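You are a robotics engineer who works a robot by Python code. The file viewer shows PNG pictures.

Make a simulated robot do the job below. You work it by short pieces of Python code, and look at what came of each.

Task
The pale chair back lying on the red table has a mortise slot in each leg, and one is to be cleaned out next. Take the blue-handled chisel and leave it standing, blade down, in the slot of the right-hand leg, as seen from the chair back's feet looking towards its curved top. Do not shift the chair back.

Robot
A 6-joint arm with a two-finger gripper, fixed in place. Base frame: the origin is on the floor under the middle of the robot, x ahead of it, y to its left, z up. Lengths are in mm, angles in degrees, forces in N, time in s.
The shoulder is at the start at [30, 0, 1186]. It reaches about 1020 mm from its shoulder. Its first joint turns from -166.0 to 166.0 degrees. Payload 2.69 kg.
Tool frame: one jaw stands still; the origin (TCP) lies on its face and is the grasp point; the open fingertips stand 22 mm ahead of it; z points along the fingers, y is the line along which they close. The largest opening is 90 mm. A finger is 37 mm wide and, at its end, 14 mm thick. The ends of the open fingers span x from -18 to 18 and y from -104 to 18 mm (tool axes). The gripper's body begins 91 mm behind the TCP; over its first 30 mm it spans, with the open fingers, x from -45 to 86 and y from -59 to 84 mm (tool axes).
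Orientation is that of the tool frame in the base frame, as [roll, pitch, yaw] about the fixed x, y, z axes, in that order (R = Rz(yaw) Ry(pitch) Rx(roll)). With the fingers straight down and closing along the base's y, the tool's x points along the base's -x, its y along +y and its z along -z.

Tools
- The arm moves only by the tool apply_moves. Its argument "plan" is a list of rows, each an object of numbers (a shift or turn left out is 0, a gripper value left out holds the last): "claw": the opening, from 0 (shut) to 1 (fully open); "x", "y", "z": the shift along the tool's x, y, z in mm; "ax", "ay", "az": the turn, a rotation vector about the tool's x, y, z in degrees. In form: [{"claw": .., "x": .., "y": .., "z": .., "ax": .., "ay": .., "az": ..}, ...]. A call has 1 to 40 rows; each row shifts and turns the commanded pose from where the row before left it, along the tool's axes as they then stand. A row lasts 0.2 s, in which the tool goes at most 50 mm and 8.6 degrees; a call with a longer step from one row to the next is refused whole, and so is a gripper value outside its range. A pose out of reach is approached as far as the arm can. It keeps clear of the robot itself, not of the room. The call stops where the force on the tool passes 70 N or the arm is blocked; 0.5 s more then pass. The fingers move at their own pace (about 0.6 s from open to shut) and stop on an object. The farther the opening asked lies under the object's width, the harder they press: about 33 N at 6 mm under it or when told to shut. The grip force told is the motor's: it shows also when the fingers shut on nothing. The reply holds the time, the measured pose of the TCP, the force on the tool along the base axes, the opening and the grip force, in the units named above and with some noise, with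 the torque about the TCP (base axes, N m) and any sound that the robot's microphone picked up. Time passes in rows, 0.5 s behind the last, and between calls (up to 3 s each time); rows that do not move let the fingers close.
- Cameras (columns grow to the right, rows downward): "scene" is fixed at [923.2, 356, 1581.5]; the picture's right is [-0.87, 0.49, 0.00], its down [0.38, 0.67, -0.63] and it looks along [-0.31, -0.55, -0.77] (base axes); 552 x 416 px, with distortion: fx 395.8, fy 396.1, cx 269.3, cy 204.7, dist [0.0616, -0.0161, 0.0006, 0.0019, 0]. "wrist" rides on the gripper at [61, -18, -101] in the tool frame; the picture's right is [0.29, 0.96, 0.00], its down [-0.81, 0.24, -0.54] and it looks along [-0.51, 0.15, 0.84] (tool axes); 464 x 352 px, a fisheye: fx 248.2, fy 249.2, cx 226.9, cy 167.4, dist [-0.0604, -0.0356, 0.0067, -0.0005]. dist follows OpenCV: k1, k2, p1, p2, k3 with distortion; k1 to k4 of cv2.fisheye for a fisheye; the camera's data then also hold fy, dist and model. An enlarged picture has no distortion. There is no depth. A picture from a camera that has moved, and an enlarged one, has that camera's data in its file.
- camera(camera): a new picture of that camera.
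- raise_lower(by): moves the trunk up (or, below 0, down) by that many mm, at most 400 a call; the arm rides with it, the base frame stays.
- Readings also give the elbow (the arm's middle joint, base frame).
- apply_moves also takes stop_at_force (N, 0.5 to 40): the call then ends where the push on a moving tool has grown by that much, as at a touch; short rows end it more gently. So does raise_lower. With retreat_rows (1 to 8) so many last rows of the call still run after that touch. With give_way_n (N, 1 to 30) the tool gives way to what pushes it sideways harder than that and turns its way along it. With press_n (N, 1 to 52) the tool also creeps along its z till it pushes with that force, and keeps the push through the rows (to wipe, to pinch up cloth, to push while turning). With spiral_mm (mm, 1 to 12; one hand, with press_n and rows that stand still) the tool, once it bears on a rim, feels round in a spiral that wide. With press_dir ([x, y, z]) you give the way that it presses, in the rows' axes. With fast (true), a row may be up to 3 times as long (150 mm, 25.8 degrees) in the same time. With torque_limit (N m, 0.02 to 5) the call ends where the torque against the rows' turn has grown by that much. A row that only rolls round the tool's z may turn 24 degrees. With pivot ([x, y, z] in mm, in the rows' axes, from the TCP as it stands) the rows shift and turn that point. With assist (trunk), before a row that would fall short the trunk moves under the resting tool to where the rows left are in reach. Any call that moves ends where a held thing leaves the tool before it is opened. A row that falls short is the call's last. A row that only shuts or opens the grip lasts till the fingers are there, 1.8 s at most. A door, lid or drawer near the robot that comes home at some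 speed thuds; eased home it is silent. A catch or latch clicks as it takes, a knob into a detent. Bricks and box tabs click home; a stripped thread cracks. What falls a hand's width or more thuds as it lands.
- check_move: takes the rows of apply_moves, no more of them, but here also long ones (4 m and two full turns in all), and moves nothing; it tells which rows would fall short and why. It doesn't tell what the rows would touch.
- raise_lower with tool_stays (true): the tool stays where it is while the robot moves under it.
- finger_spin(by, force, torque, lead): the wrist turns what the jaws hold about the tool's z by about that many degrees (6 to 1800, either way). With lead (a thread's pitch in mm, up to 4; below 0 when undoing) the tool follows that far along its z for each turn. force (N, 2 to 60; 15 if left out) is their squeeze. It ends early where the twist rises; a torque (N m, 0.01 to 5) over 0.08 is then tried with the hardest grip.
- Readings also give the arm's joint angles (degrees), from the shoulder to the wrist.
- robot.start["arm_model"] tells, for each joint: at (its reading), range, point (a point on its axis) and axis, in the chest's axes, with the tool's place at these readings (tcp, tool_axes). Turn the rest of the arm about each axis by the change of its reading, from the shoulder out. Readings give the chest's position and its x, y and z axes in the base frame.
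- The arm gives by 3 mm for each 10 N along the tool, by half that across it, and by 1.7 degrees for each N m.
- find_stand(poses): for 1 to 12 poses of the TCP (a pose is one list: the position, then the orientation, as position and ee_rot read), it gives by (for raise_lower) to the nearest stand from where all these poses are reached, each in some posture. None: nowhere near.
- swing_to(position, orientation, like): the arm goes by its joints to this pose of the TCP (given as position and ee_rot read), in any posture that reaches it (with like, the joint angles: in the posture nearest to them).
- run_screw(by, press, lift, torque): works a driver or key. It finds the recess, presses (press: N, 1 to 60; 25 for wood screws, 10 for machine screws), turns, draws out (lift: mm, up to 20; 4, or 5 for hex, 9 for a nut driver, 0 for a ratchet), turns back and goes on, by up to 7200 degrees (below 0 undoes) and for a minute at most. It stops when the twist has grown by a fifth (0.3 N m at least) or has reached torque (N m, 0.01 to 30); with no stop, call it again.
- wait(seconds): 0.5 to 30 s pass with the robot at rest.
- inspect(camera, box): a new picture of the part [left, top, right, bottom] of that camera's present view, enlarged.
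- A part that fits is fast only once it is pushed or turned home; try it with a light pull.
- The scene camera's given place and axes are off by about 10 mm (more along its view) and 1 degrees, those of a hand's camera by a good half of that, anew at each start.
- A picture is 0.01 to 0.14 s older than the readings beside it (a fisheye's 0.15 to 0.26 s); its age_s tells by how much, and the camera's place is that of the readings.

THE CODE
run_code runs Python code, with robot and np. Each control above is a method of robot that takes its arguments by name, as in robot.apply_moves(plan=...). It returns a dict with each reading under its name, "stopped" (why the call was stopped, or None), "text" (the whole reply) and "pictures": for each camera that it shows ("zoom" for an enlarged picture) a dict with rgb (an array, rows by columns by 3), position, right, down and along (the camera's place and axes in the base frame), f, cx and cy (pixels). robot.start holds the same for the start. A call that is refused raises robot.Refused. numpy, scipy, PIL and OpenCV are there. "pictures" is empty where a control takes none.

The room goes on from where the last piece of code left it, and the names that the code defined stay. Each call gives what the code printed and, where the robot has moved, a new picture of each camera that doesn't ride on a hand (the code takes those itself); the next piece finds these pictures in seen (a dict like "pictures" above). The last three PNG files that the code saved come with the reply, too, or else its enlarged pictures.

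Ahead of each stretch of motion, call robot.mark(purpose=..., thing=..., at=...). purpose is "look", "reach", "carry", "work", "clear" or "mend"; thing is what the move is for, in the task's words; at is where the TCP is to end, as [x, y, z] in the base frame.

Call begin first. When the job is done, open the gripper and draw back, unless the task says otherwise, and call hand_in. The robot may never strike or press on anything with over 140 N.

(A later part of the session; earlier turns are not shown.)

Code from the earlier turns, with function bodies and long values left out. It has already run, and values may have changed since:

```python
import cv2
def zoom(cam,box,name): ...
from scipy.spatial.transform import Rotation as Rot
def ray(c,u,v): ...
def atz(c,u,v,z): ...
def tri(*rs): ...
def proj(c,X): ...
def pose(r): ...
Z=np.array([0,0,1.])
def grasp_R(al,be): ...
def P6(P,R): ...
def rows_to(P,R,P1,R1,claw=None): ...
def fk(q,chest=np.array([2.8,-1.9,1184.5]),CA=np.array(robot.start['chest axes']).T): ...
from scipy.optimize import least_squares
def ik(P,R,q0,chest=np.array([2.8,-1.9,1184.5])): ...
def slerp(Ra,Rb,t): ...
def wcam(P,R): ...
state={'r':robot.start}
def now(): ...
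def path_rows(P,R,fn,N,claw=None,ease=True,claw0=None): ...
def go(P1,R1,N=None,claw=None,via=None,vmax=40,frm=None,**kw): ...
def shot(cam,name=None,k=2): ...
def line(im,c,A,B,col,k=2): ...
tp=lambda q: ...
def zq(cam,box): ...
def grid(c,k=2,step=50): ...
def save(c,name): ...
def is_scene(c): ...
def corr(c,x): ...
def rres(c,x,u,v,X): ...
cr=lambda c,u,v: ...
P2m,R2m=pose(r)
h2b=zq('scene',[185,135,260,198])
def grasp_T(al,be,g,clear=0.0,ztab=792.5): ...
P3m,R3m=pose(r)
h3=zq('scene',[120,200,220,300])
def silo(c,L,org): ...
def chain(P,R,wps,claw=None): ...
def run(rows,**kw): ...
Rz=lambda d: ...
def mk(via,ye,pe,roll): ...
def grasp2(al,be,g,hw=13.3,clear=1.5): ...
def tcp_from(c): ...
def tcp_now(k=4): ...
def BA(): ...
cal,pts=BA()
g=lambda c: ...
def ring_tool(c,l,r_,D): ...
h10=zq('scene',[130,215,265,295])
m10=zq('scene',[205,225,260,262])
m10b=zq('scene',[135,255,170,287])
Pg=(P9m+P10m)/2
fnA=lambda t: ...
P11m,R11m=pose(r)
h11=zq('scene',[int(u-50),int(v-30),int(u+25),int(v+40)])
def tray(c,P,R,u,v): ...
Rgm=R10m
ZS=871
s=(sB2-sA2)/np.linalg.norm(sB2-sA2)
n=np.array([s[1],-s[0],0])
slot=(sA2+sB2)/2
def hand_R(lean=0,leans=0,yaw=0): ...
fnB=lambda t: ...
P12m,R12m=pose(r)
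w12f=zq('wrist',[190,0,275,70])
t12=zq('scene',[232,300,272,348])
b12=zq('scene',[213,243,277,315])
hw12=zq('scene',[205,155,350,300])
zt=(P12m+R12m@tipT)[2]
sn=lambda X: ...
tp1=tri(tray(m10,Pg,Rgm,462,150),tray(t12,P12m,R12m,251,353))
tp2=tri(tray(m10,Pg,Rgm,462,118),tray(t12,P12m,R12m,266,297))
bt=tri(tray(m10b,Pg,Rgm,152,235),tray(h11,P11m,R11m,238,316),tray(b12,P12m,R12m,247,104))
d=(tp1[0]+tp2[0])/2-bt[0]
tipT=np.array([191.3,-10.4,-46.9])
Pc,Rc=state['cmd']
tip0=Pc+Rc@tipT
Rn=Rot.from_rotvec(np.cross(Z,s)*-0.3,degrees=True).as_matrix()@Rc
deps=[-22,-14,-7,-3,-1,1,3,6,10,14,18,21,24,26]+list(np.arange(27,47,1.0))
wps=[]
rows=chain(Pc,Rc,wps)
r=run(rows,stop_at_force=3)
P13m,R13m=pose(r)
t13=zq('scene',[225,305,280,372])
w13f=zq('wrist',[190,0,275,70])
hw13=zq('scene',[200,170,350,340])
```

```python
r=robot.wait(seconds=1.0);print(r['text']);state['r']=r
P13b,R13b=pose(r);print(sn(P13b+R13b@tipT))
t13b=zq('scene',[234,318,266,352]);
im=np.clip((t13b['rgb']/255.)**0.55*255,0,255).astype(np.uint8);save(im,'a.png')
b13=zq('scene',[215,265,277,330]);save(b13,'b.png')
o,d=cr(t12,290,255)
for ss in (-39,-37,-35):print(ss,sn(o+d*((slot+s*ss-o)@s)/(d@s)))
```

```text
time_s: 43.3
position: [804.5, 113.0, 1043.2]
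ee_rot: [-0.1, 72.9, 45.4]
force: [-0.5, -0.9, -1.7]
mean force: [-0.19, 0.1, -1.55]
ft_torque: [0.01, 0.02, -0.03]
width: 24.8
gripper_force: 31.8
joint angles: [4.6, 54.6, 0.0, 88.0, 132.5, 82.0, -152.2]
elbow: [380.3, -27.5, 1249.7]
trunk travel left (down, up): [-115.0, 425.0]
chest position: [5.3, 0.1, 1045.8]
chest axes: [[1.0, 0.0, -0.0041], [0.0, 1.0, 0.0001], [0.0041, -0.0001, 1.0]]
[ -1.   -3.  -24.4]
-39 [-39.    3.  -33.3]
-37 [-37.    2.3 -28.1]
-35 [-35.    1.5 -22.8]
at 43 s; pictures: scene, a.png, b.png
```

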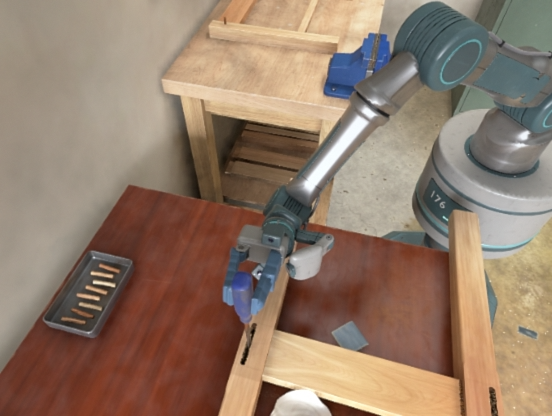

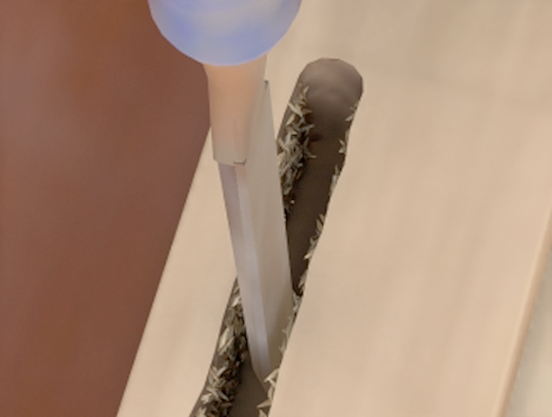

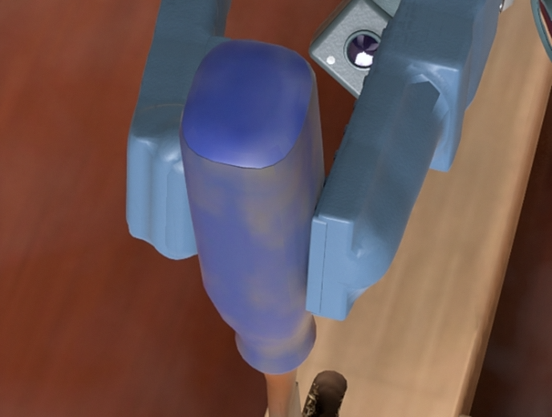

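```python
zt=(P13b+R13b@tipT)[2]
for nm,c,uv,g_ in [('tipN',t13b,(270,393),0),('shN',t13b,(247,162),93.5),('shF',t13b,(268,80),93.5),('sh top',t13b,(218,163),93.5),('heel top',t13b,(252,366),9),('butt',b13,(248,104),254)]:
    print(nm,sn(atz(corr(c,cal),*uv,zt+g_)))
```

```text
tipN [  3.6  -1.6 -24.4]
shN [ 5.3 -2.3 69.1]
shF [-6.3 -1.8 69.1]
sh top [ 6.5  1.4 69.1]
heel top [  3.4   0.9 -15.4]
butt [  0.4   1.2 229.6]
at 43 s; pictures: none, as the robot has not moved
```

```python
Pc,Rc=P13b,R13b;tip0=Pc+Rc@tipT
Rn=Rot.from_rotvec(np.cross(Z,n)*3.2+np.cross(Z,s)*-0.2,degrees=True).as_matrix()@Rc
wps=[]
for f_ in (0.2,0.5,0.75,0.9,1):
    R_=slerp(Rc,Rn,f_);wps.append((tip0+n*1.9*f_-R_@tipT,R_))
for dz in np.arange(0.4,7,0.4):wps.append((tip0+n*1.9-Z*dz-Rn@tipT,Rn))
robot.mark(purpose='carry',thing='blue-handled chisel into the slot of the right-hand leg',at=[float(v) for v in wps[9][0]])
r=run(chain(Pc,Rc,wps),stop_at_force=2)
P14m,R14m=pose(r);print('tip',sn(P14m+R14m@tipT))
r=robot.wait(seconds=0.8);print(r['text']);state['r']=r
t14=zq('scene',[230,316,266,354]);save(np.clip((t14['rgb']/255.)**0.6*255,0,255).astype(np.uint8),'a.png')
w14f=zq('wrist',[190,0,275,70]);save(np.hstack([w13f['rgb'],w14f['rgb']]),'b.png')
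b14=zq('scene',[200,262,277,335]);save(b14,'c.png')
```

```text
time_s: 44.2
position: [804.9, 112.7, 1043.2]
ee_rot: [1.5, 72.7, 46.9]
force: [0.4, -0.7, -1.8]
ft_torque: [-0.01, 0.05, 0.0]
width: 24.8
gripper_force: 31.7
joint angles: [4.5, 54.7, 0.0, 87.9, 132.8, 82.2, -151.8]
elbow: [381.0, -31.3, 1249.1]
joints allow a turn about the tool's z of: [320.0, -20.0]
trunk travel left (down, up): [-115.0, 425.0]
chest position: [5.3, 0.1, 1045.8]
chest axes: [[1.0, 0.0, -0.0041], [0.0, 1.0, 0.0001], [0.0041, -0.0001, 1.0]]
stopped in row 2: the force on the tool changed by as much as was asked; the commanded pose now lies on the row's line, as far along as the tool got
tip [ -0.3  -4.1 -24.5]
time_s: 45.0
position: [804.0, 111.9, 1042.8]
ee_rot: [1.6, 72.6, 47.0]
force: [0.1, 0.4, 0.3]
mean force: [0.07, -0.07, -1.05]
ft_torque: [0.06, 0.02, 0.02]
width: 24.8
gripper_force: 32.1
joint angles: [4.6, 54.8, 0.0, 87.8, 132.8, 82.4, -151.8]
elbow: [381.0, -31.3, 1249.1]
trunk travel left (down, up): [-115.0, 425.0]
chest position: [5.1, 0.1, 1045.8]
chest axes: [[1.0, 0.0, -0.0039], [0.0, 1.0, 0.0001], [0.0039, -0.0001, 1.0]]
at 45 s; pictures: scene, a.png, b.png, c.png
```

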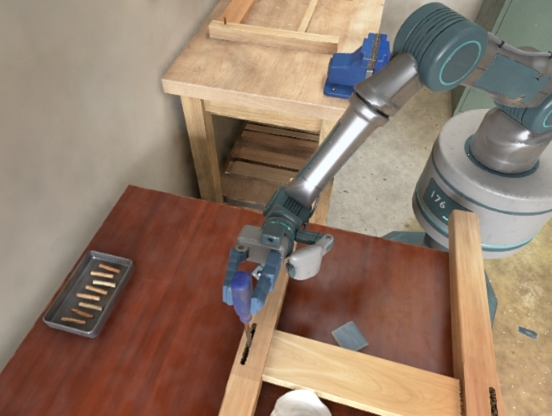

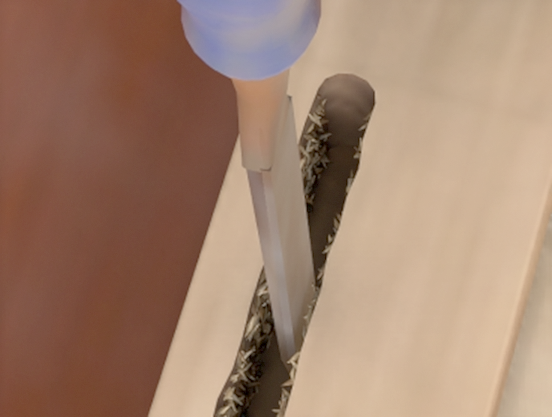

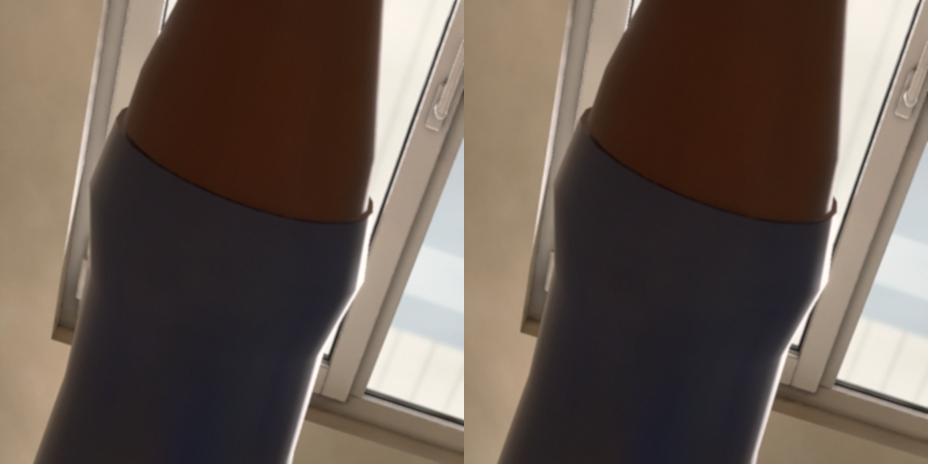

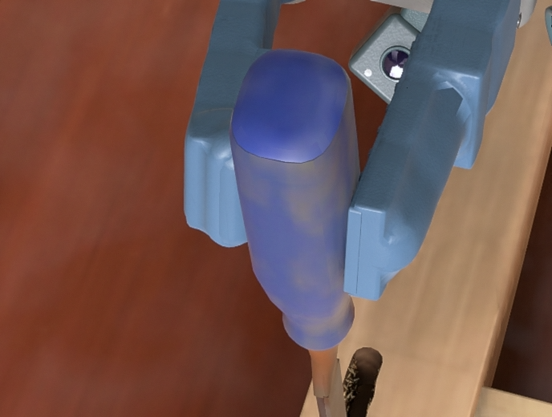

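```python
P14b,R14b=pose(r);Pc=(P14m+P14b)/2;Rc=R14m
zt=(Pc+Rc@tipT)[2]
m={}
for nm,c,uv,g_ in [('shN',t14,(272,168),93.5),('shF',t14,(291,96),93.5),('sh top',t14,(245,169),93.5),('heel top',t14,(280,357),9),('butt',b14,(291,106),254)]:
    m[nm]=sn(atz(corr(c,cal),*uv,zt+g_));print(nm,m[nm])
shift=2.6-m['heel top'][1];print('shift',shift)
tip0=Pc+Rc@tipT
Rn=Rot.from_rotvec(np.cross(Z,n)*2.7+np.cross(Z,s)*-0.1,degrees=True).as_matrix()@Rc
wps=[]
for f_ in (0.1,0.3,0.55,0.8,1):
    R_=slerp(Rc,Rn,f_);wps.append((tip0+n*shift*min(1,f_*2)+Z*1.0*min(1,f_*10)-R_@tipT,R_))
r=run(chain(Pc,Rc,wps)+[{},{},{}],stop_at_force=5);state['cmd']=wps[-1]
P15m,R15m=pose(r);print('tip',sn(P15m+R15m@tipT))
t15=zq('scene',[230,316,266,354]);save(np.clip((t15['rgb']/255.)**0.6*255,0,255).astype(np.uint8),'a.png')
w15f=zq('wrist',[190,0,275,70]);save(np.hstack([w13f['rgb'],w15f['rgb']]),'b.png')
b15=zq('scene',[200,262,277,335]);save(b15,'c.png')
```

```text
shN [ 5.4 -2.3 68.8]
shF [-6.  -1.9 68.8]
sh top [ 6.6  1.6 68.8]
heel top [  4.3   0.1 -15.7]
butt [ -0.5   2.3 229.3]
shift 2.5
time_s: 46.8
position: [813.9, 102.0, 1044.3]
ee_rot: [11.1, 72.2, 55.6]
force: [-1.3, 0.8, -0.9]
mean force: [-0.28, 0.8, -1.42]
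ft_torque: [0.09, 0.07, 0.01]
width: 24.8
gripper_force: 31.9
joint angles: [5.0, 55.3, 0.0, 86.6, 133.4, 81.5, -148.5]
elbow: [385.3, -32.8, 1244.3]
joints allow a turn about the tool's z of: [320.0, -20.0]
trunk travel left (down, up): [-115.0, 425.0]
chest position: [5.3, 0.1, 1045.8]
chest axes: [[1.0, 0.0, -0.0041], [0.0, 1.0, 0.0001], [0.0041, -0.0001, 1.0]]
tip [ -0.9  -0.2 -23.5]
at 47 s; pictures: scene, a.png, b.png, c.png
```

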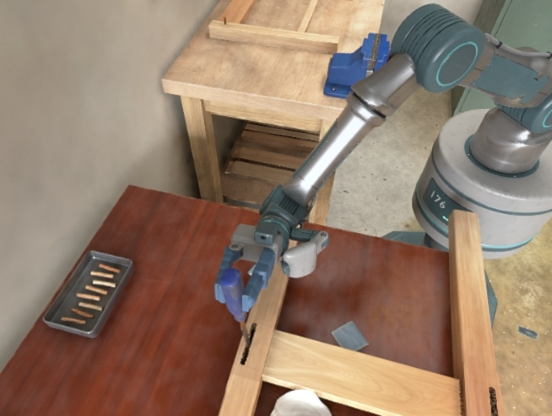

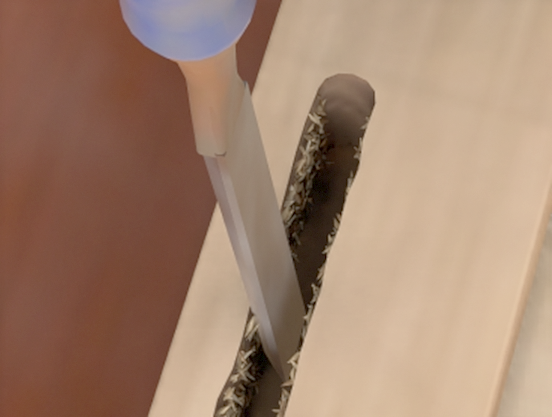

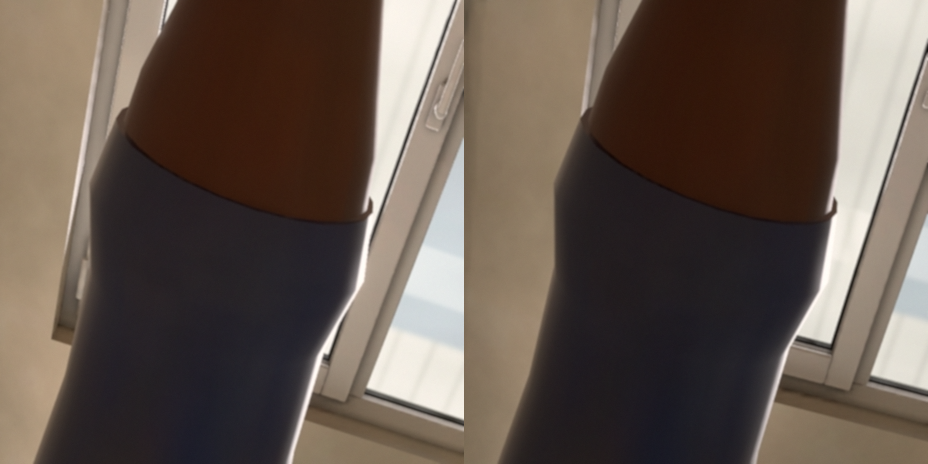

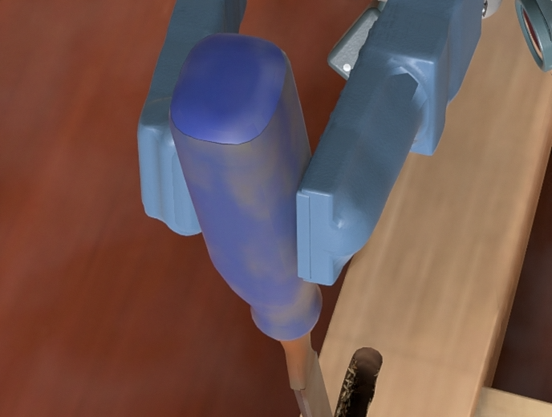

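```python
Pc,Rc=state['cmd']
wps=[(Pc-Z*0.8-n*0.2,Rc),(Pc-Z*1.5-n*0.3,Rc),(Pc-Z*2.0-n*0.4,Rc)]
r=run(chain(Pc,Rc,wps)+[{},{},{},{}],stop_at_force=7);state['cmd']=wps[-1]
P16m,R16m=pose(r);print('tip',sn(P16m+R16m@tipT))
t16=zq('scene',[230,316,266,354]);save(np.clip((t16['rgb']/255.)**0.6*255,0,255).astype(np.uint8),'a.png')
w16f=zq('wrist',[190,0,275,70]);save(np.hstack([w13f['rgb'],w16f['rgb']]),'b.png')
b16=zq('scene',[200,262,277,335]);save(b16,'c.png')
```

```text
time_s: 48.4
position: [812.8, 104.5, 1042.7]
ee_rot: [10.6, 72.1, 55.0]
force: [-0.3, 0.4, 4.2]
mean force: [-0.68, -0.14, 3.19]
ft_torque: [-0.05, 0.06, 0.03]
width: 24.8
gripper_force: 32.0
joint angles: [5.0, 55.4, 0.0, 86.4, 133.4, 81.5, -148.7]
elbow: [382.6, -32.4, 1241.8]
joints allow a turn about the tool's z of: [320.0, -20.0]
trunk travel left (down, up): [-115.0, 425.0]
chest position: [4.7, -0.1, 1045.8]
chest axes: [[1.0, 0.0, -0.0035], [0.0, 1.0, 0.0003], [0.0035, -0.0003, 1.0]]
tip [  0.5  -2.2 -25.1]
at 48 s; pictures: scene, a.png, b.png, c.png
```

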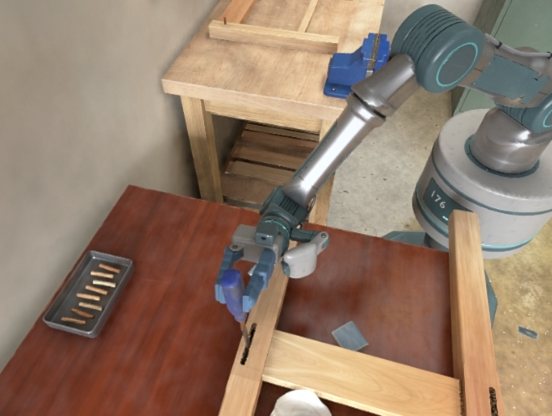

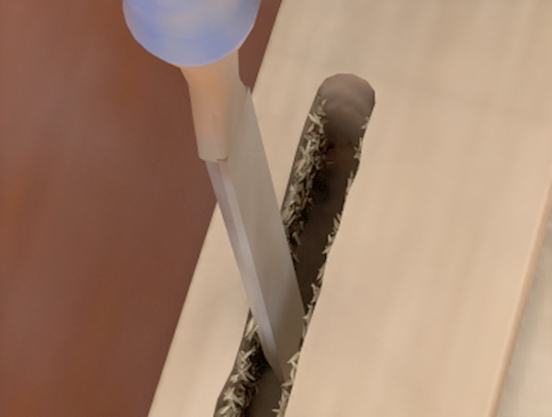

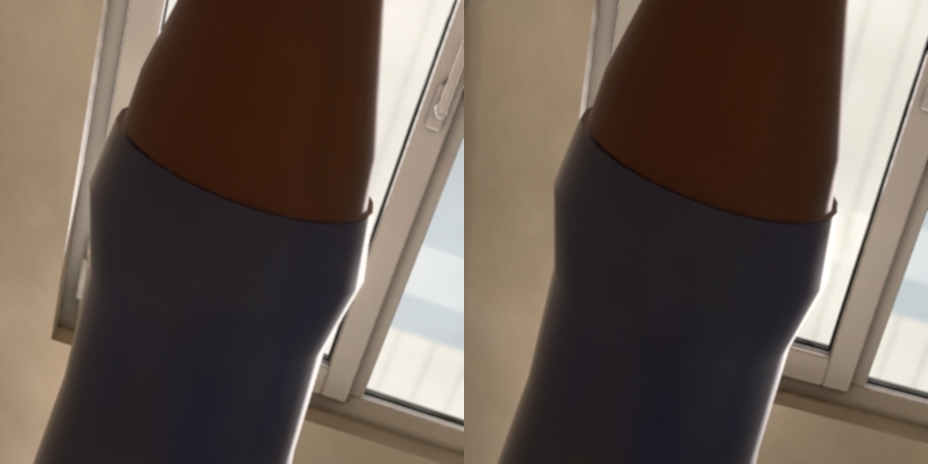

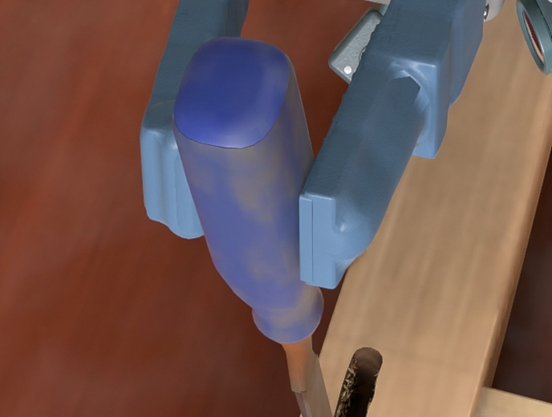

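```python
Pc,Rc=state['cmd']
Pend=Pc-s*130+Z*60-n*5
robot.mark(purpose='clear',thing='blue-handled chisel',at=[float(v) for v in Pend])
wps=[(Pc+Z*0.2,Rc),(Pc+Z*0.3-n*0.3,Rc),(Pc+Z*0.3-n*0.8,Rc),(Pc+Z*0.3-n*1.5,Rc),(Pc+Z*0.3-n*2.5,Rc),(Pc+Z*0.3-n*3,Rc)]
rows=chain(Pc,Rc,wps)
for row,cl in zip(rows,(0.26,0.30,0.34,0.38,0.42,0.42)):row['claw']=cl
r=run(rows+[{},{},{}]);state['cmd']=wps[-1]
b17=zq('scene',[200,262,277,335])
r=robot.wait(seconds=2);state['r']=r;print(r['mean force'] if 'mean force' in r else r['text'])
b18=zq('scene',[200,262,277,335]);save(np.hstack([b17['rgb'],b18['rgb']]),'a.png')
t18=zq('scene',[230,316,266,354]);save(np.clip((t18['rgb']/255.)**0.6*255,0,255).astype(np.uint8),'b.png')
W18=shot('wrist','c.png')
```

```text
time_s: 51.0
position: [810.9, 105.2, 1041.6]
ee_rot: [11.0, 72.1, 55.4]
force: [-0.1, -0.9, -1.2]
mean force: [0.15, -0.36, -0.37]
ft_torque: [0.09, 0.0, -0.02]
width: 37.4
gripper_force: 0.1
joint angles: [4.9, 55.2, 0.0, 87.1, 133.6, 81.8, -148.9]
elbow: [384.5, -29.2, 1246.4]
joints allow a turn about the tool's z of: [320.0, -20.0]
trunk travel left (down, up): [-115.0, 425.0]
chest position: [5.2, 0.0, 1045.8]
chest axes: [[1.0, 0.0, -0.004], [0.0, 1.0, 0.0002], [0.004, -0.0002, 1.0]]
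[-0.12, -0.19, -0.72]
at 53 s; pictures: scene, a.png, b.png, c.png
```

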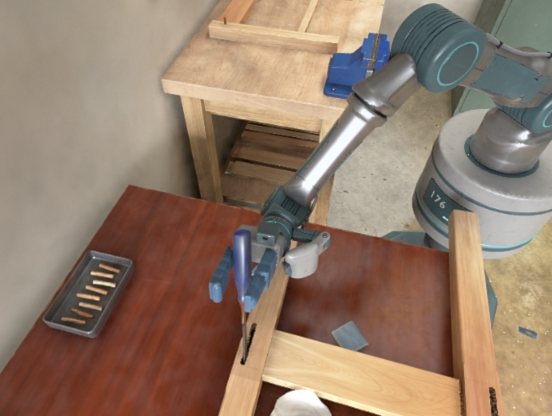

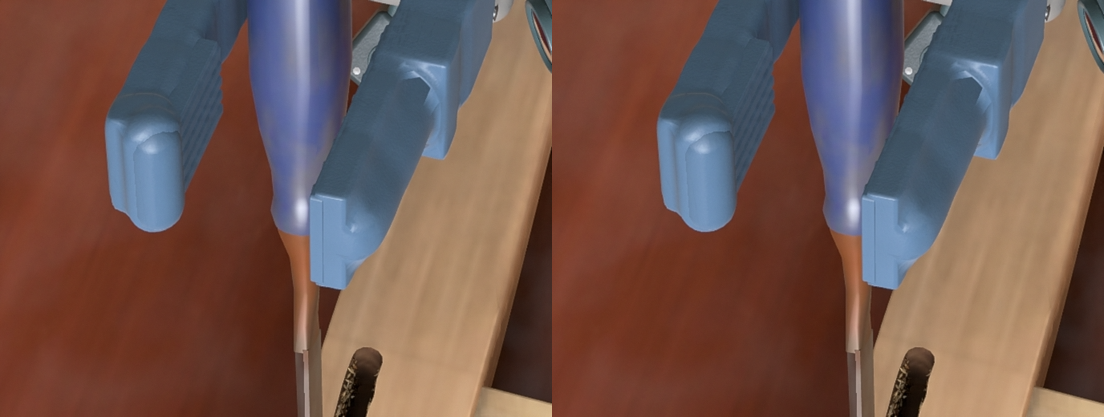

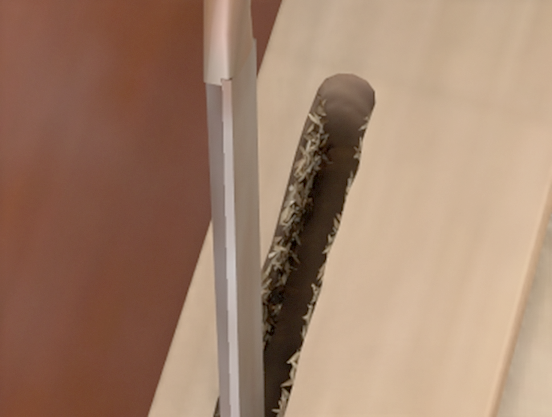

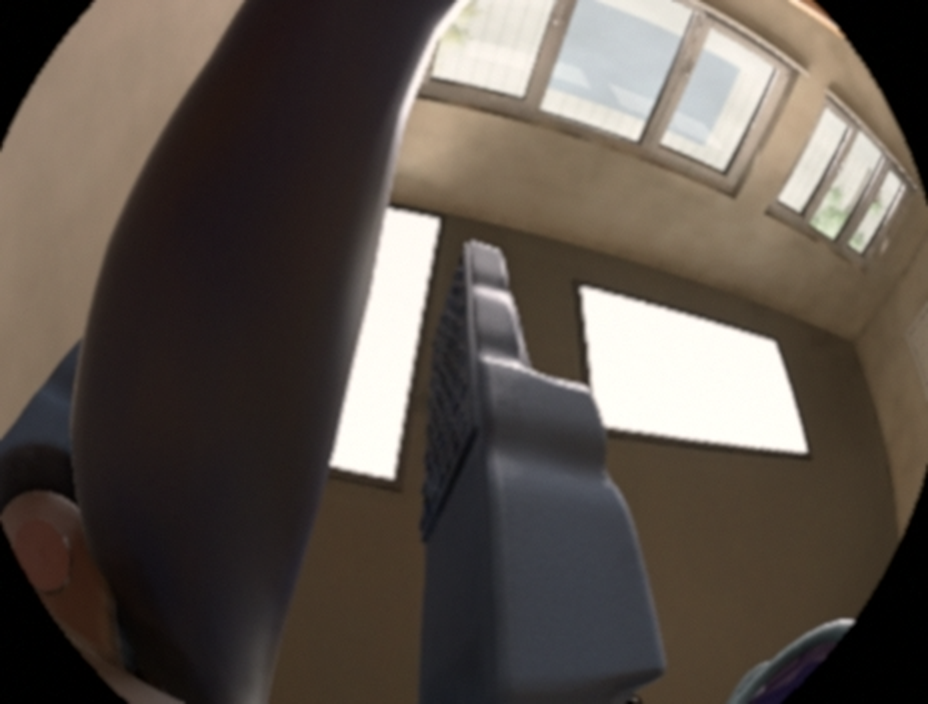

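```python
u19=zq('scene',[195,218,300,372]);save(u19,'a.png')
t19=zq('scene',[228,336,262,370]);save(np.clip((t19['rgb']/255.)**0.6*255,0,255).astype(np.uint8),'b.png')
b19=zq('scene',[215,220,275,275]);save(b19,'c.png')
P19m,R19m=pose(state['r']);print(state['r']['text'])
```

```text
time_s: 53.0
position: [810.8, 105.1, 1041.6]
ee_rot: [11.0, 72.1, 55.4]
force: [0.4, -0.8, -0.9]
mean force: [-0.12, -0.19, -0.72]
ft_torque: [0.03, -0.03, 0.01]
width: 37.4
gripper_force: 0.2
joint angles: [4.9, 55.2, 0.0, 87.1, 133.6, 81.8, -148.9]
elbow: [384.5, -29.2, 1246.4]
trunk travel left (down, up): [-115.0, 425.0]
chest position: [5.2, 0.0, 1045.8]
chest axes: [[1.0, 0.0, -0.004], [0.0, 1.0, 0.0002], [0.004, -0.0002, 1.0]]
at 53 s; pictures: a.png, b.png, c.png
```

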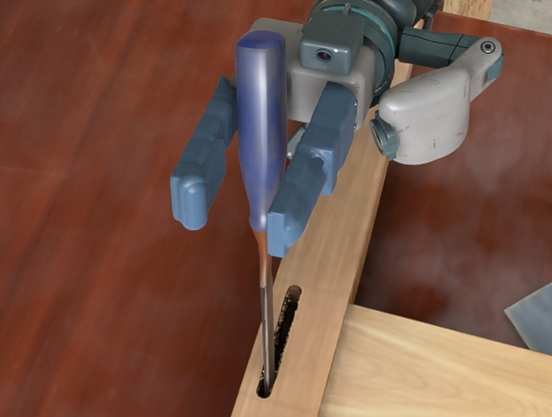

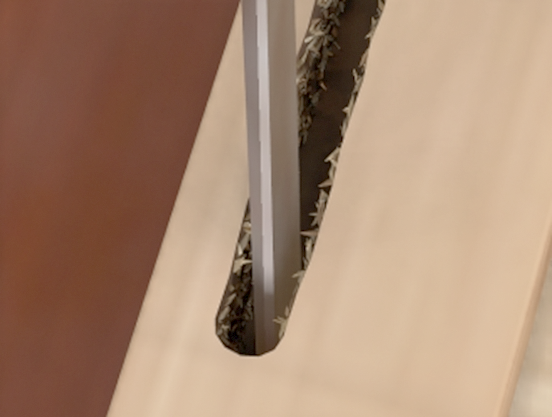

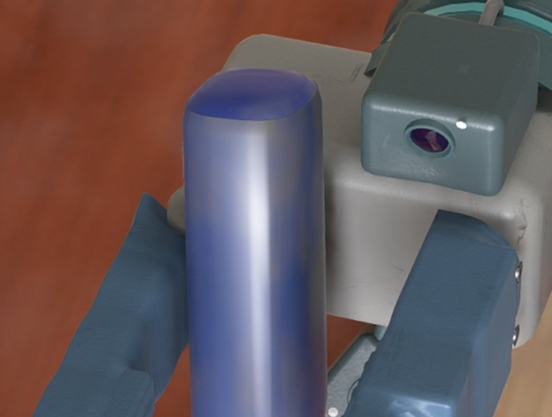

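```python
def fit_chisel(feats,x0,zprior=None):
    # x: tip s,n,z ; lean along s, lean along n, twist
    def frame(x):
        up=Z+s*np.tan(np.radians(x[3]))+n*np.tan(np.radians(x[4]));up/=np.linalg.norm(up)
        w=s-up*(s@up);w/=np.linalg.norm(w);w=Rot.from_rotvec(up*x[5],degrees=True).apply(w)
        t=np.cross(w,up)
        return slot+s*x[0]+n*x[1]+Z*x[2],up,w,t
    def f(x):
        O,up,w,t=frame(x);r=[]
        for c,uv,(g_,ww,tt) in feats:r+=list(rres(c,cal,*uv,O+up*g_+w*ww+t*tt)/0.5)
        r.append((x[2]-6.1*abs(w[2])+24.7)/0.5);r.append(x[5]/10)
        return np.array(r)
    so=least_squares(f,x0);print('tip s,n,z',so.x[:3].round(1),'lean s,n, twist',so.x[3:].round(1),'cost',round(so.cost,1));return frame(so.x)
SHN=(93.5,6,-2.4);SHF=(93.5,-6,-2.4);BUTT=(254,0,0);BUL=(137,0,0)
fit_chisel([(t16,(228,158),SHN),(t16,(251,88),SHF),(b16,(232,93),BUTT)],[0,0,-25,0,4,0])
O,up,w_,t_=fit_chisel([(t18,(232,79),SHN),(t18,(255,38),SHF),(b19,(254,96),BUTT)],[30,0,-22,-28,8,0])
for g_ in (137,185,220,254):print(g_,(R19m.T@(O+up*g_-P19m)).round(1))
for nm,o1,o2 in [('palm top left',(171,164),(240,37)),('hinge',(172,212),None),('topcam lens',(258,187),(429,139))]:
    if o2:print(nm,tri(tray(hw12,P12m,R12m,*o1),tray(b19,P19m,R19m,*o2)))
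def on_tool_plane(c,P,R,uv,ax,val):
    o,d=tray(c,P,R,*uv);return (o+d*(val-o[ax])/d[ax]).round(1)
print('palm face',[on_tool_plane(b19,P19m,R19m,uv,2,-91) for uv in ((345,175),(345,320),(172,205),(530,205))])
print('hinge',tri(tray(hw12,P12m,R12m,172,212),tray(h3,P3m,R3m,228,48),tray(h2b,P2m,R2m,222,33)))
print('cam box',[on_tool_plane(h10,Pg,Rgm,uv,1,5) for uv in ((108,172),(140,168))],'wristcam',[on_tool_plane(h10,Pg,Rgm,uv,1,-5) for uv in ((318,85),(346,57),(300,72))])
```

```text
tip s,n,z [  0.2   0.8 -24.7] lean s,n, twist [-0.2  3.7 -0.7] cost 0.5
tip s,n,z [ 38.2  -2.8 -21.2] lean s,n, twist [-35.5  10.8   3.7] cost 0.1
137 [ 68.4 -26.4 -49.5]
185 [ 22.9 -31.7 -64. ]
220 [-10.3 -35.5 -74.5]
254 [-42.5 -39.2 -84.7]
palm top left (array([  26. ,  -76.8, -186.2]), [4.9, 4.9])
topcam lens (array([-38.3,  -0.6, -86.6]), [0.1, 0.1])
palm face [array([-20.5, -20.5, -91. ]), array([ 21.4, -20.3, -91. ]), array([ -2.3, -61.2, -91. ]), array([-22. ,  21.3, -91. ])]
hinge (array([-13.3, -46.1, -82.6]), [0.8, 0.8, 1.5])
cam box [array([-41.3,   5. , -77.2]), array([-25.4,   5. , -76.8])] wristcam [array([  65.4,   -5. , -111.4]), array([  76.6,   -5. , -130.2]), array([  53. ,   -5. , -122.9])]
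at 53 s; pictures: none, as the robot has not moved
```

```python
Pc,Rc=state['cmd']
CT=np.array([-18,-34,-75.])
piv=slot+s*35-n*2.8-Z*23
C0=P19m+R19m@CT;L=np.linalg.norm(C0-piv);v0=C0-piv
ls0=np.degrees(np.arctan2(v0@s,v0[2]));ln0=np.degrees(np.arctan2(v0@n,v0[2]));print(sn(C0),L,ls0,ln0)
Rend=Rot.from_rotvec(np.cross(Z,n)*8,degrees=True).as_matrix()@R19m@Rot.from_rotvec([0,-21,0],degrees=True).as_matrix();print(Rend.round(2))
def upv(ls,ln):
    u=Z+s*np.tan(np.radians(ls))+n*np.tan(np.radians(ln));return u/np.linalg.norm(u)
def fnC(t):
    R=slerp(R19m,Rend,t);C=piv+L*upv(ls0+(-5.5-ls0)*t,ln0+(12.8-ln0)*t)
    return C-R@CT,R
rows=path_rows(P19m,R19m,fnC,24)
for i,row in enumerate(rows):row['claw']=min(0.62,0.42+0.04*(i+1))
c=robot.check_move(plan=rows)['text'];print(c,fnC(1)[0])
robot.mark(purpose='mend',thing='blue-handled chisel',at=[float(v) for v in fnC(1)[0]])
if c.startswith('every') and Rend[2,2]<0:
    r=run(rows+[{},{}],stop_at_force=5);state['cmd']=fnC(1)
    P20m,R20m=pose(r)
    u20=zq('scene',[170,240,300,380]);save(u20,'a.png')
    t20=zq('scene',[220,325,262,372]);save(np.clip((t20['rgb']/255.)**0.6*255,0,255).astype(np.uint8),'b.png')
    b20=zq('scene',[175,262,250,340]);save(b20,'c.png')
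```

```text
[-90.8  29.7 163.1] 226.9803340615934 -34.06006333506002 9.90072812732403
[[ 0.33 -0.69  0.64]
 [ 0.55  0.69  0.47]
 [-0.77  0.2   0.61]]
every row is in reach [ 896.61879933  157.35003076 1107.07510841]
at 53 s; pictures: scene
```

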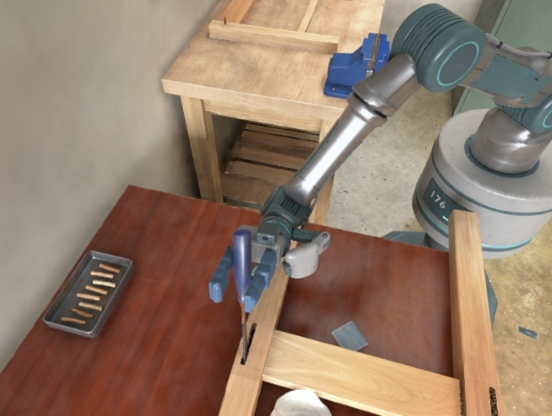

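```python
un=upv(0,11.5);zz_=s*np.cos(np.radians(4))-un*np.sin(np.radians(4));yy_=np.cross(un,s)
Rend=np.column_stack([np.cross(yy_,zz_),yy_,zz_]);print(Rend.round(2),Rot.from_matrix(R19m.T@Rend).as_rotvec(degrees=True))
rows=path_rows(P19m,R19m,fnC,24)
for i,row in enumerate(rows):row['claw']=min(0.62,0.42+0.04*(i+1))
c=robot.check_move(plan=rows)['text'];print(c,fnC(1)[0])
robot.mark(purpose='mend',thing='blue-handled chisel',at=[float(v) for v in fnC(1)[0]])
if c.startswith('every') and Rend[2,2]<0 and np.linalg.norm(Rot.from_matrix(R19m.T@Rend).as_rotvec(degrees=True))<30:
    r=run(rows+[{},{}],stop_at_force=5);state['cmd']=fnC(1)
    P20m,R20m=pose(r)
    u20=zq('scene',[170,240,300,380]);save(u20,'a.png')
    t20=zq('scene',[220,325,262,372]);save(np.clip((t20['rgb']/255.)**0.6*255,0,255).astype(np.uint8),'b.png')
    b20=zq('scene',[175,262,250,340]);save(b20,'c.png')
```

```text
[[-0.19 -0.7   0.69]
 [ 0.09  0.69  0.72]
 [-0.98  0.2  -0.07]] [ 0.58468661 21.60515655  8.1746077 ]
every row is in reach [ 890.88957916  167.9387432  1052.42653552]
time_s: 58.6
position: [889.2, 169.4, 1052.9]
ee_rot: [109.9, 77.9, 155.9]
force: [0.0, 0.1, 0.3]
mean force: [0.19, -0.02, 0.33]
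ft_torque: [-0.02, -0.01, -0.02]
width: 55.9
gripper_force: 0.0
joint angles: [0.2, 55.3, 0.0, 67.6, 113.5, 52.2, -118.3]
elbow: [386.3, -0.7, 1245.2]
joints allow a turn about the tool's z of: [290.0, -50.0]
trunk travel left (down, up): [-115.0, 425.0]
chest position: [5.4, 0.3, 1045.8]
chest axes: [[1.0, 0.0, -0.0042], [0.0, 1.0, -0.0001], [0.0042, 0.0001, 1.0]]
at 59 s; pictures: scene, a.png, b.png, c.png
```

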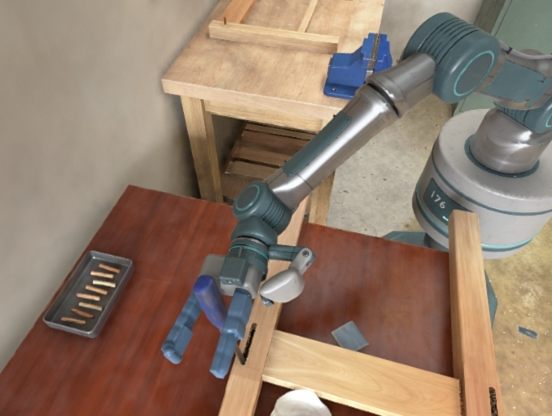

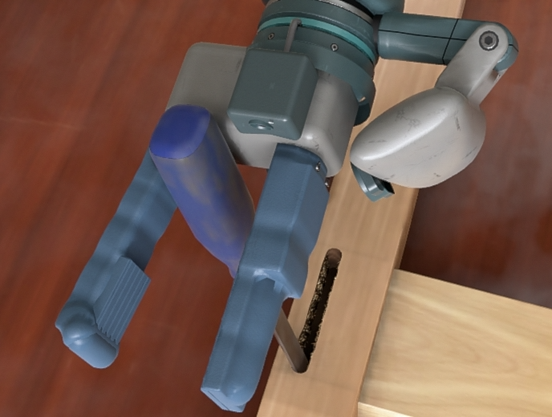

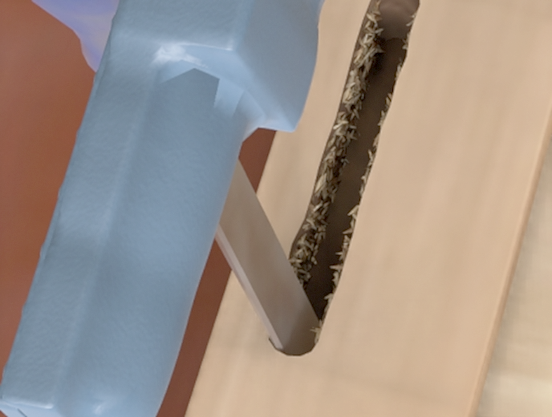

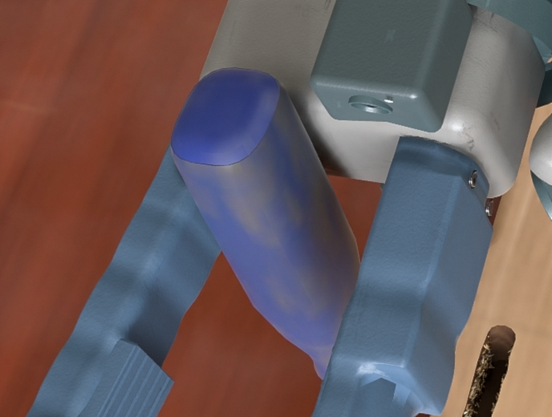

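```python
def fit_chisel(feats,x0,lines=()):
    def frame(x):
        up=upv(x[3],x[4])
        w=s-up*(s@up);w/=np.linalg.norm(w);w=Rot.from_rotvec(up*x[5],degrees=True).apply(w)
        return slot+s*x[0]+n*x[1]+Z*x[2],up,w,np.cross(w,up)
    def f(x):
        O,up,w,t=frame(x);r=[]
        for c,uv,(g_,ww,tt) in feats:r+=list(rres(c,cal,*uv,O+up*g_+w*ww+t*tt)/0.5)
        for c,uv,(ww,tt) in lines:
            o,d=cr(c,*uv);m_=np.cross(d,up);m_/=np.linalg.norm(m_);r.append((O+w*ww+t*tt-o)@m_/0.3)
        r.append((x[2]-6.1*abs(w[2])+24.7)/0.5);r.append(x[5]/5)
        return np.array(r)
    so=least_squares(f,x0);sd=np.sqrt(np.diag(np.linalg.inv(so.jac.T@so.jac)))
    print('tip s,n,z',so.x[:3].round(1),'lean s,n, twist',so.x[3:].round(1),'sd',sd.round(1),'cost',round(so.cost,1));return frame(so.x)
NB=(6.1,-2.3);FB=(-6.1,-2.3)
O,up,w_,t_=fit_chisel([(b20,(226,117),BUTT)],[33,-3,-24,-5,12,0],[(t20,(219,226),NB),(t20,(283,348),NB),(t20,(238,160),FB),(t20,(319,320),FB)])
for g_ in (137,185,220,254):print(g_,(R20m.T@(O+up*g_-P20m)).round(1))
print([sn(atz(corr(t20,cal),*uv,ZS+0.7)) for uv in ((274,340),(283,348),(294,356),(268,338),(315,348))])
t20b=zq('scene',[232,350,256,370]);save(np.clip((t20b['rgb']/255.)**0.7*255,0,255).astype(np.uint8),'a.png')
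W20=shot('wrist','b.png')
```

```text
tip s,n,z [ 39.6  -6.9 -24.1] lean s,n, twist [-6.1 13.8  0.4] sd [30.3 28.6  1.   8.4  7.7  4.7] cost 0.4
137 [ 72.9 -32.2 -56.6]
185 [ 25.7 -34.2 -65. ]
220 [ -8.7 -35.6 -71.1]
254 [-42.2 -37.  -77.1]
[array([37.3,  3.5,  0.7]), array([38.3,  1.4,  0.7]), array([39.2, -1.1,  0.7]), array([37.2,  4.7,  0.7]), array([36.7, -4.6,  0.7])]
at 59 s; pictures: a.png, b.png
```

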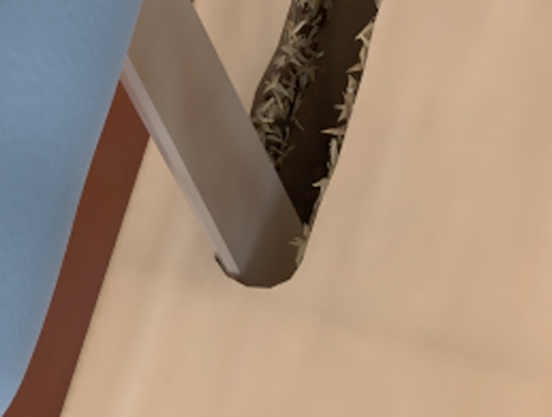

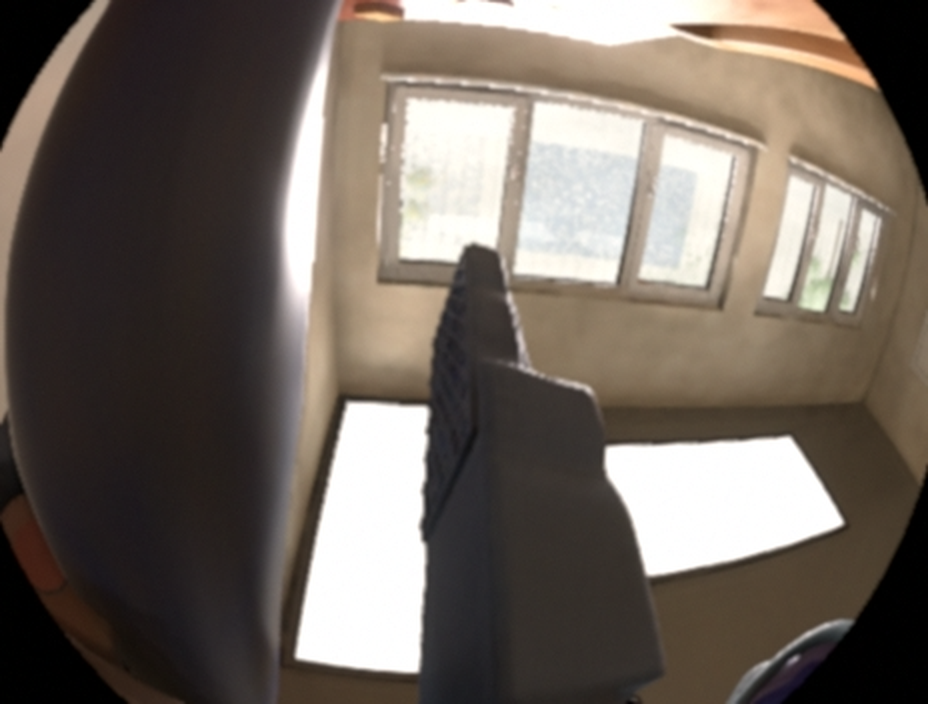

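```python
Pc,Rc=state['cmd']
yv=Rc[:,1]
seq=[(2,0.5),(6,1.5),(10.5,2.5),(14.5,3),(17.5,3),(19.7,3),(21.2,3),(22.2,3),(22.7,3),(22.7,3),(22.7,3),(21,3),(17,4),(12,5.5),(8,6.5)]
wps=[(Pc+s*ds-yv*dy,Rc) for ds,dy in seq]
rows=chain(Pc,Rc,wps)
rows[0]['claw']=0.66;rows[1]['claw']=0.70
robot.mark(purpose='mend',thing='blue-handled chisel',at=[float(v) for v in wps[-1][0]])
r=run(rows+[{},{}],stop_at_force=5);state['cmd']=wps[-1]
P21m,R21m=pose(r)
b21=zq('scene',[165,275,245,355])
r=robot.wait(seconds=3);state['r']=r;print(r['mean force'])
b22=zq('scene',[165,275,245,355]);save(np.hstack([b21['rgb'],b22['rgb']]),'a.png')
u22=zq('scene',[160,250,290,390]);save(u22,'b.png')
W22=shot('wrist','c.png')
```

```text
time_s: 62.2
position: [901.8, 170.4, 1051.0]
ee_rot: [110.1, 77.8, 156.0]
force: [0.1, 0.1, 0.2]
mean force: [-0.03, 0.15, 0.23]
ft_torque: [0.02, 0.0, 0.0]
width: 62.8
gripper_force: 0.0
joint angles: [0.1, 57.1, 0.0, 64.0, 112.3, 51.4, -116.2]
elbow: [392.1, -0.7, 1233.9]
joints allow a turn about the tool's z of: [280.0, -50.0]
trunk travel left (down, up): [-115.0, 425.0]
chest position: [5.5, 0.3, 1045.8]
chest axes: [[1.0, 0.0, -0.0043], [0.0, 1.0, -0.0001], [0.0043, 0.0001, 1.0]]
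[-0.03, -0.09, -0.08]
at 65 s; pictures: scene, a.png, b.png, c.png
```

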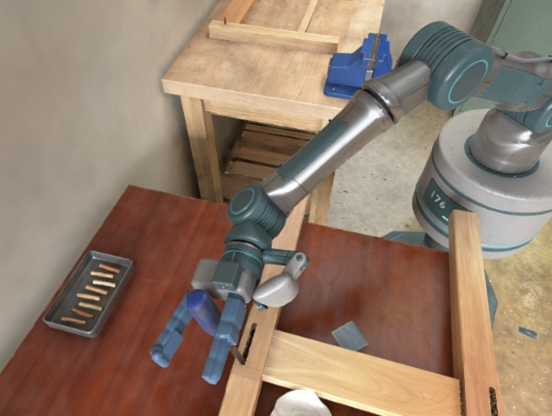

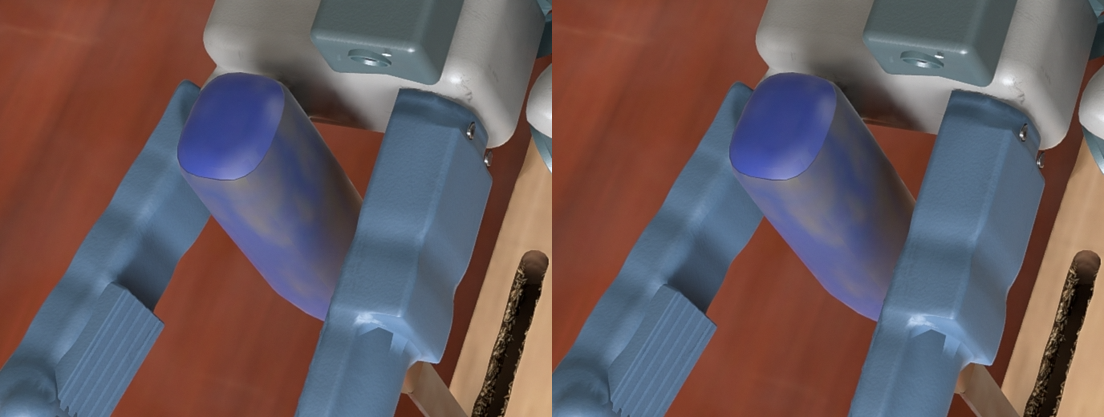

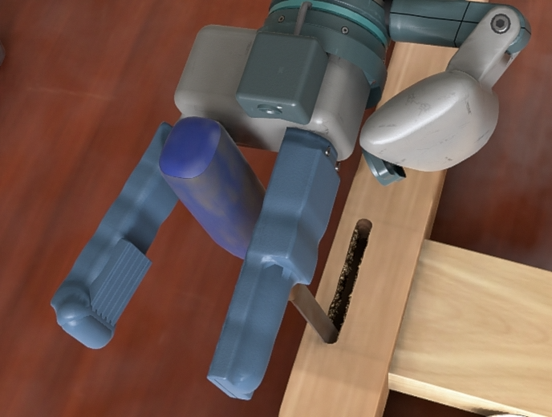

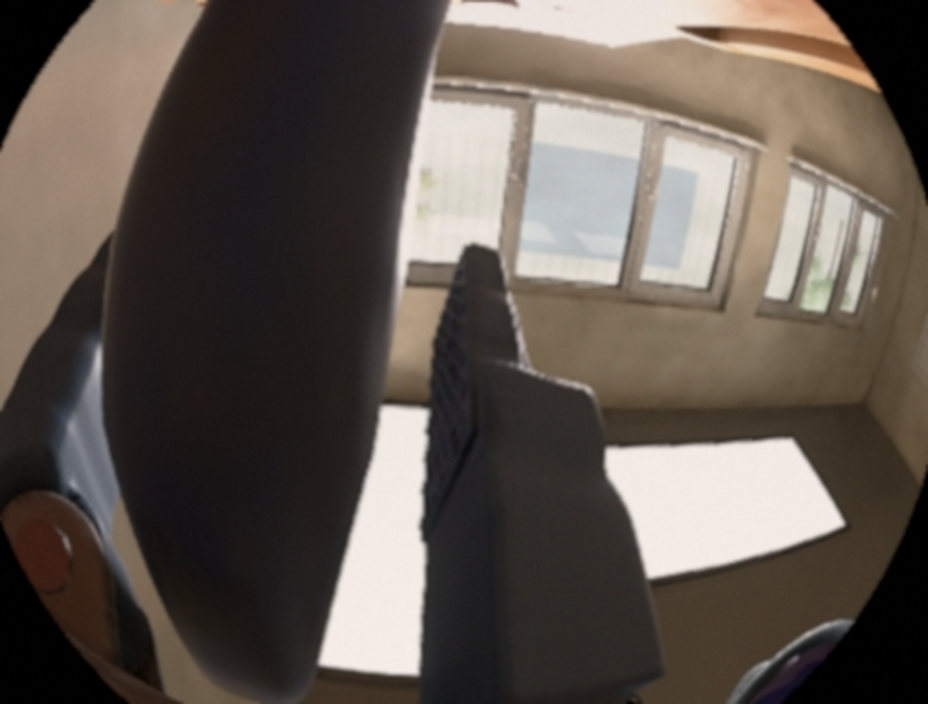

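```python
print('drift px',cv2.phaseCorrelate(g(b21)[55:215,160:310].copy(),g(b22)[55:215,160:310].copy()))
B20=atz(corr(b20,cal),226,117,ZS+221.7);B22=atz(corr(b22,cal),232,126,ZS+222.7);print(sn(B20),sn(B22))
tipE=slot+s*35.5-n*3.3-Z*24.7;up=(B22-tipE)/np.linalg.norm(B22-tipE)
print('lean',np.degrees(np.arctan2(up@s,up[2])),np.degrees(np.arctan2(up@n,up[2])))
for g_ in (137,185,220,254):print(g_,(R21m.T@(tipE+up*g_-P21m)).round(1))
print('wrist mid',[on_tool_plane(W22,P21m,R21m,(u/2,v/2),2,-56) for u,v in ((104,400),(384,400),(255,690))])
r=robot.wait(seconds=8);state['r']=r
b23=zq('scene',[165,275,245,355]);W23=shot('wrist')
print('drift px',cv2.phaseCorrelate(g(b21)[55:215,160:310].copy(),g(b23)[55:215,160:310].copy()))
k=lambda c:cv2.resize(c['rgb'][55:215,160:310],None,fx=3,fy=3,interpolation=cv2.INTER_CUBIC)
save(np.hstack([k(b21),k(b23)]),'a.png');save(np.hstack([W22['rgb'],W23['rgb']]),'b.png')
```

```text
drift px ((0.045753602833926266, 0.3162906943479413), 0.8712319814364116)
[ 13.6  52.9 221.7] [ 37.3  53.1 222.7]
lean 0.42405697515124835 12.836741587035371
137 [ 71.7 -25.5 -55.2]
185 [ 23.8 -26.7 -58.4]
220 [-11.1 -27.5 -60.8]
254 [-45.  -28.3 -63. ]
wrist mid [array([ 13.6, -51.1, -56. ]), array([ 27.4, -12.9, -56. ]), array([-146.7,  -38.3,  -56. ])]
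drift px ((0.0629006961056433, 0.33738120268728267), 0.872506238301595)
at 73 s; pictures: scene, a.png, b.png
```

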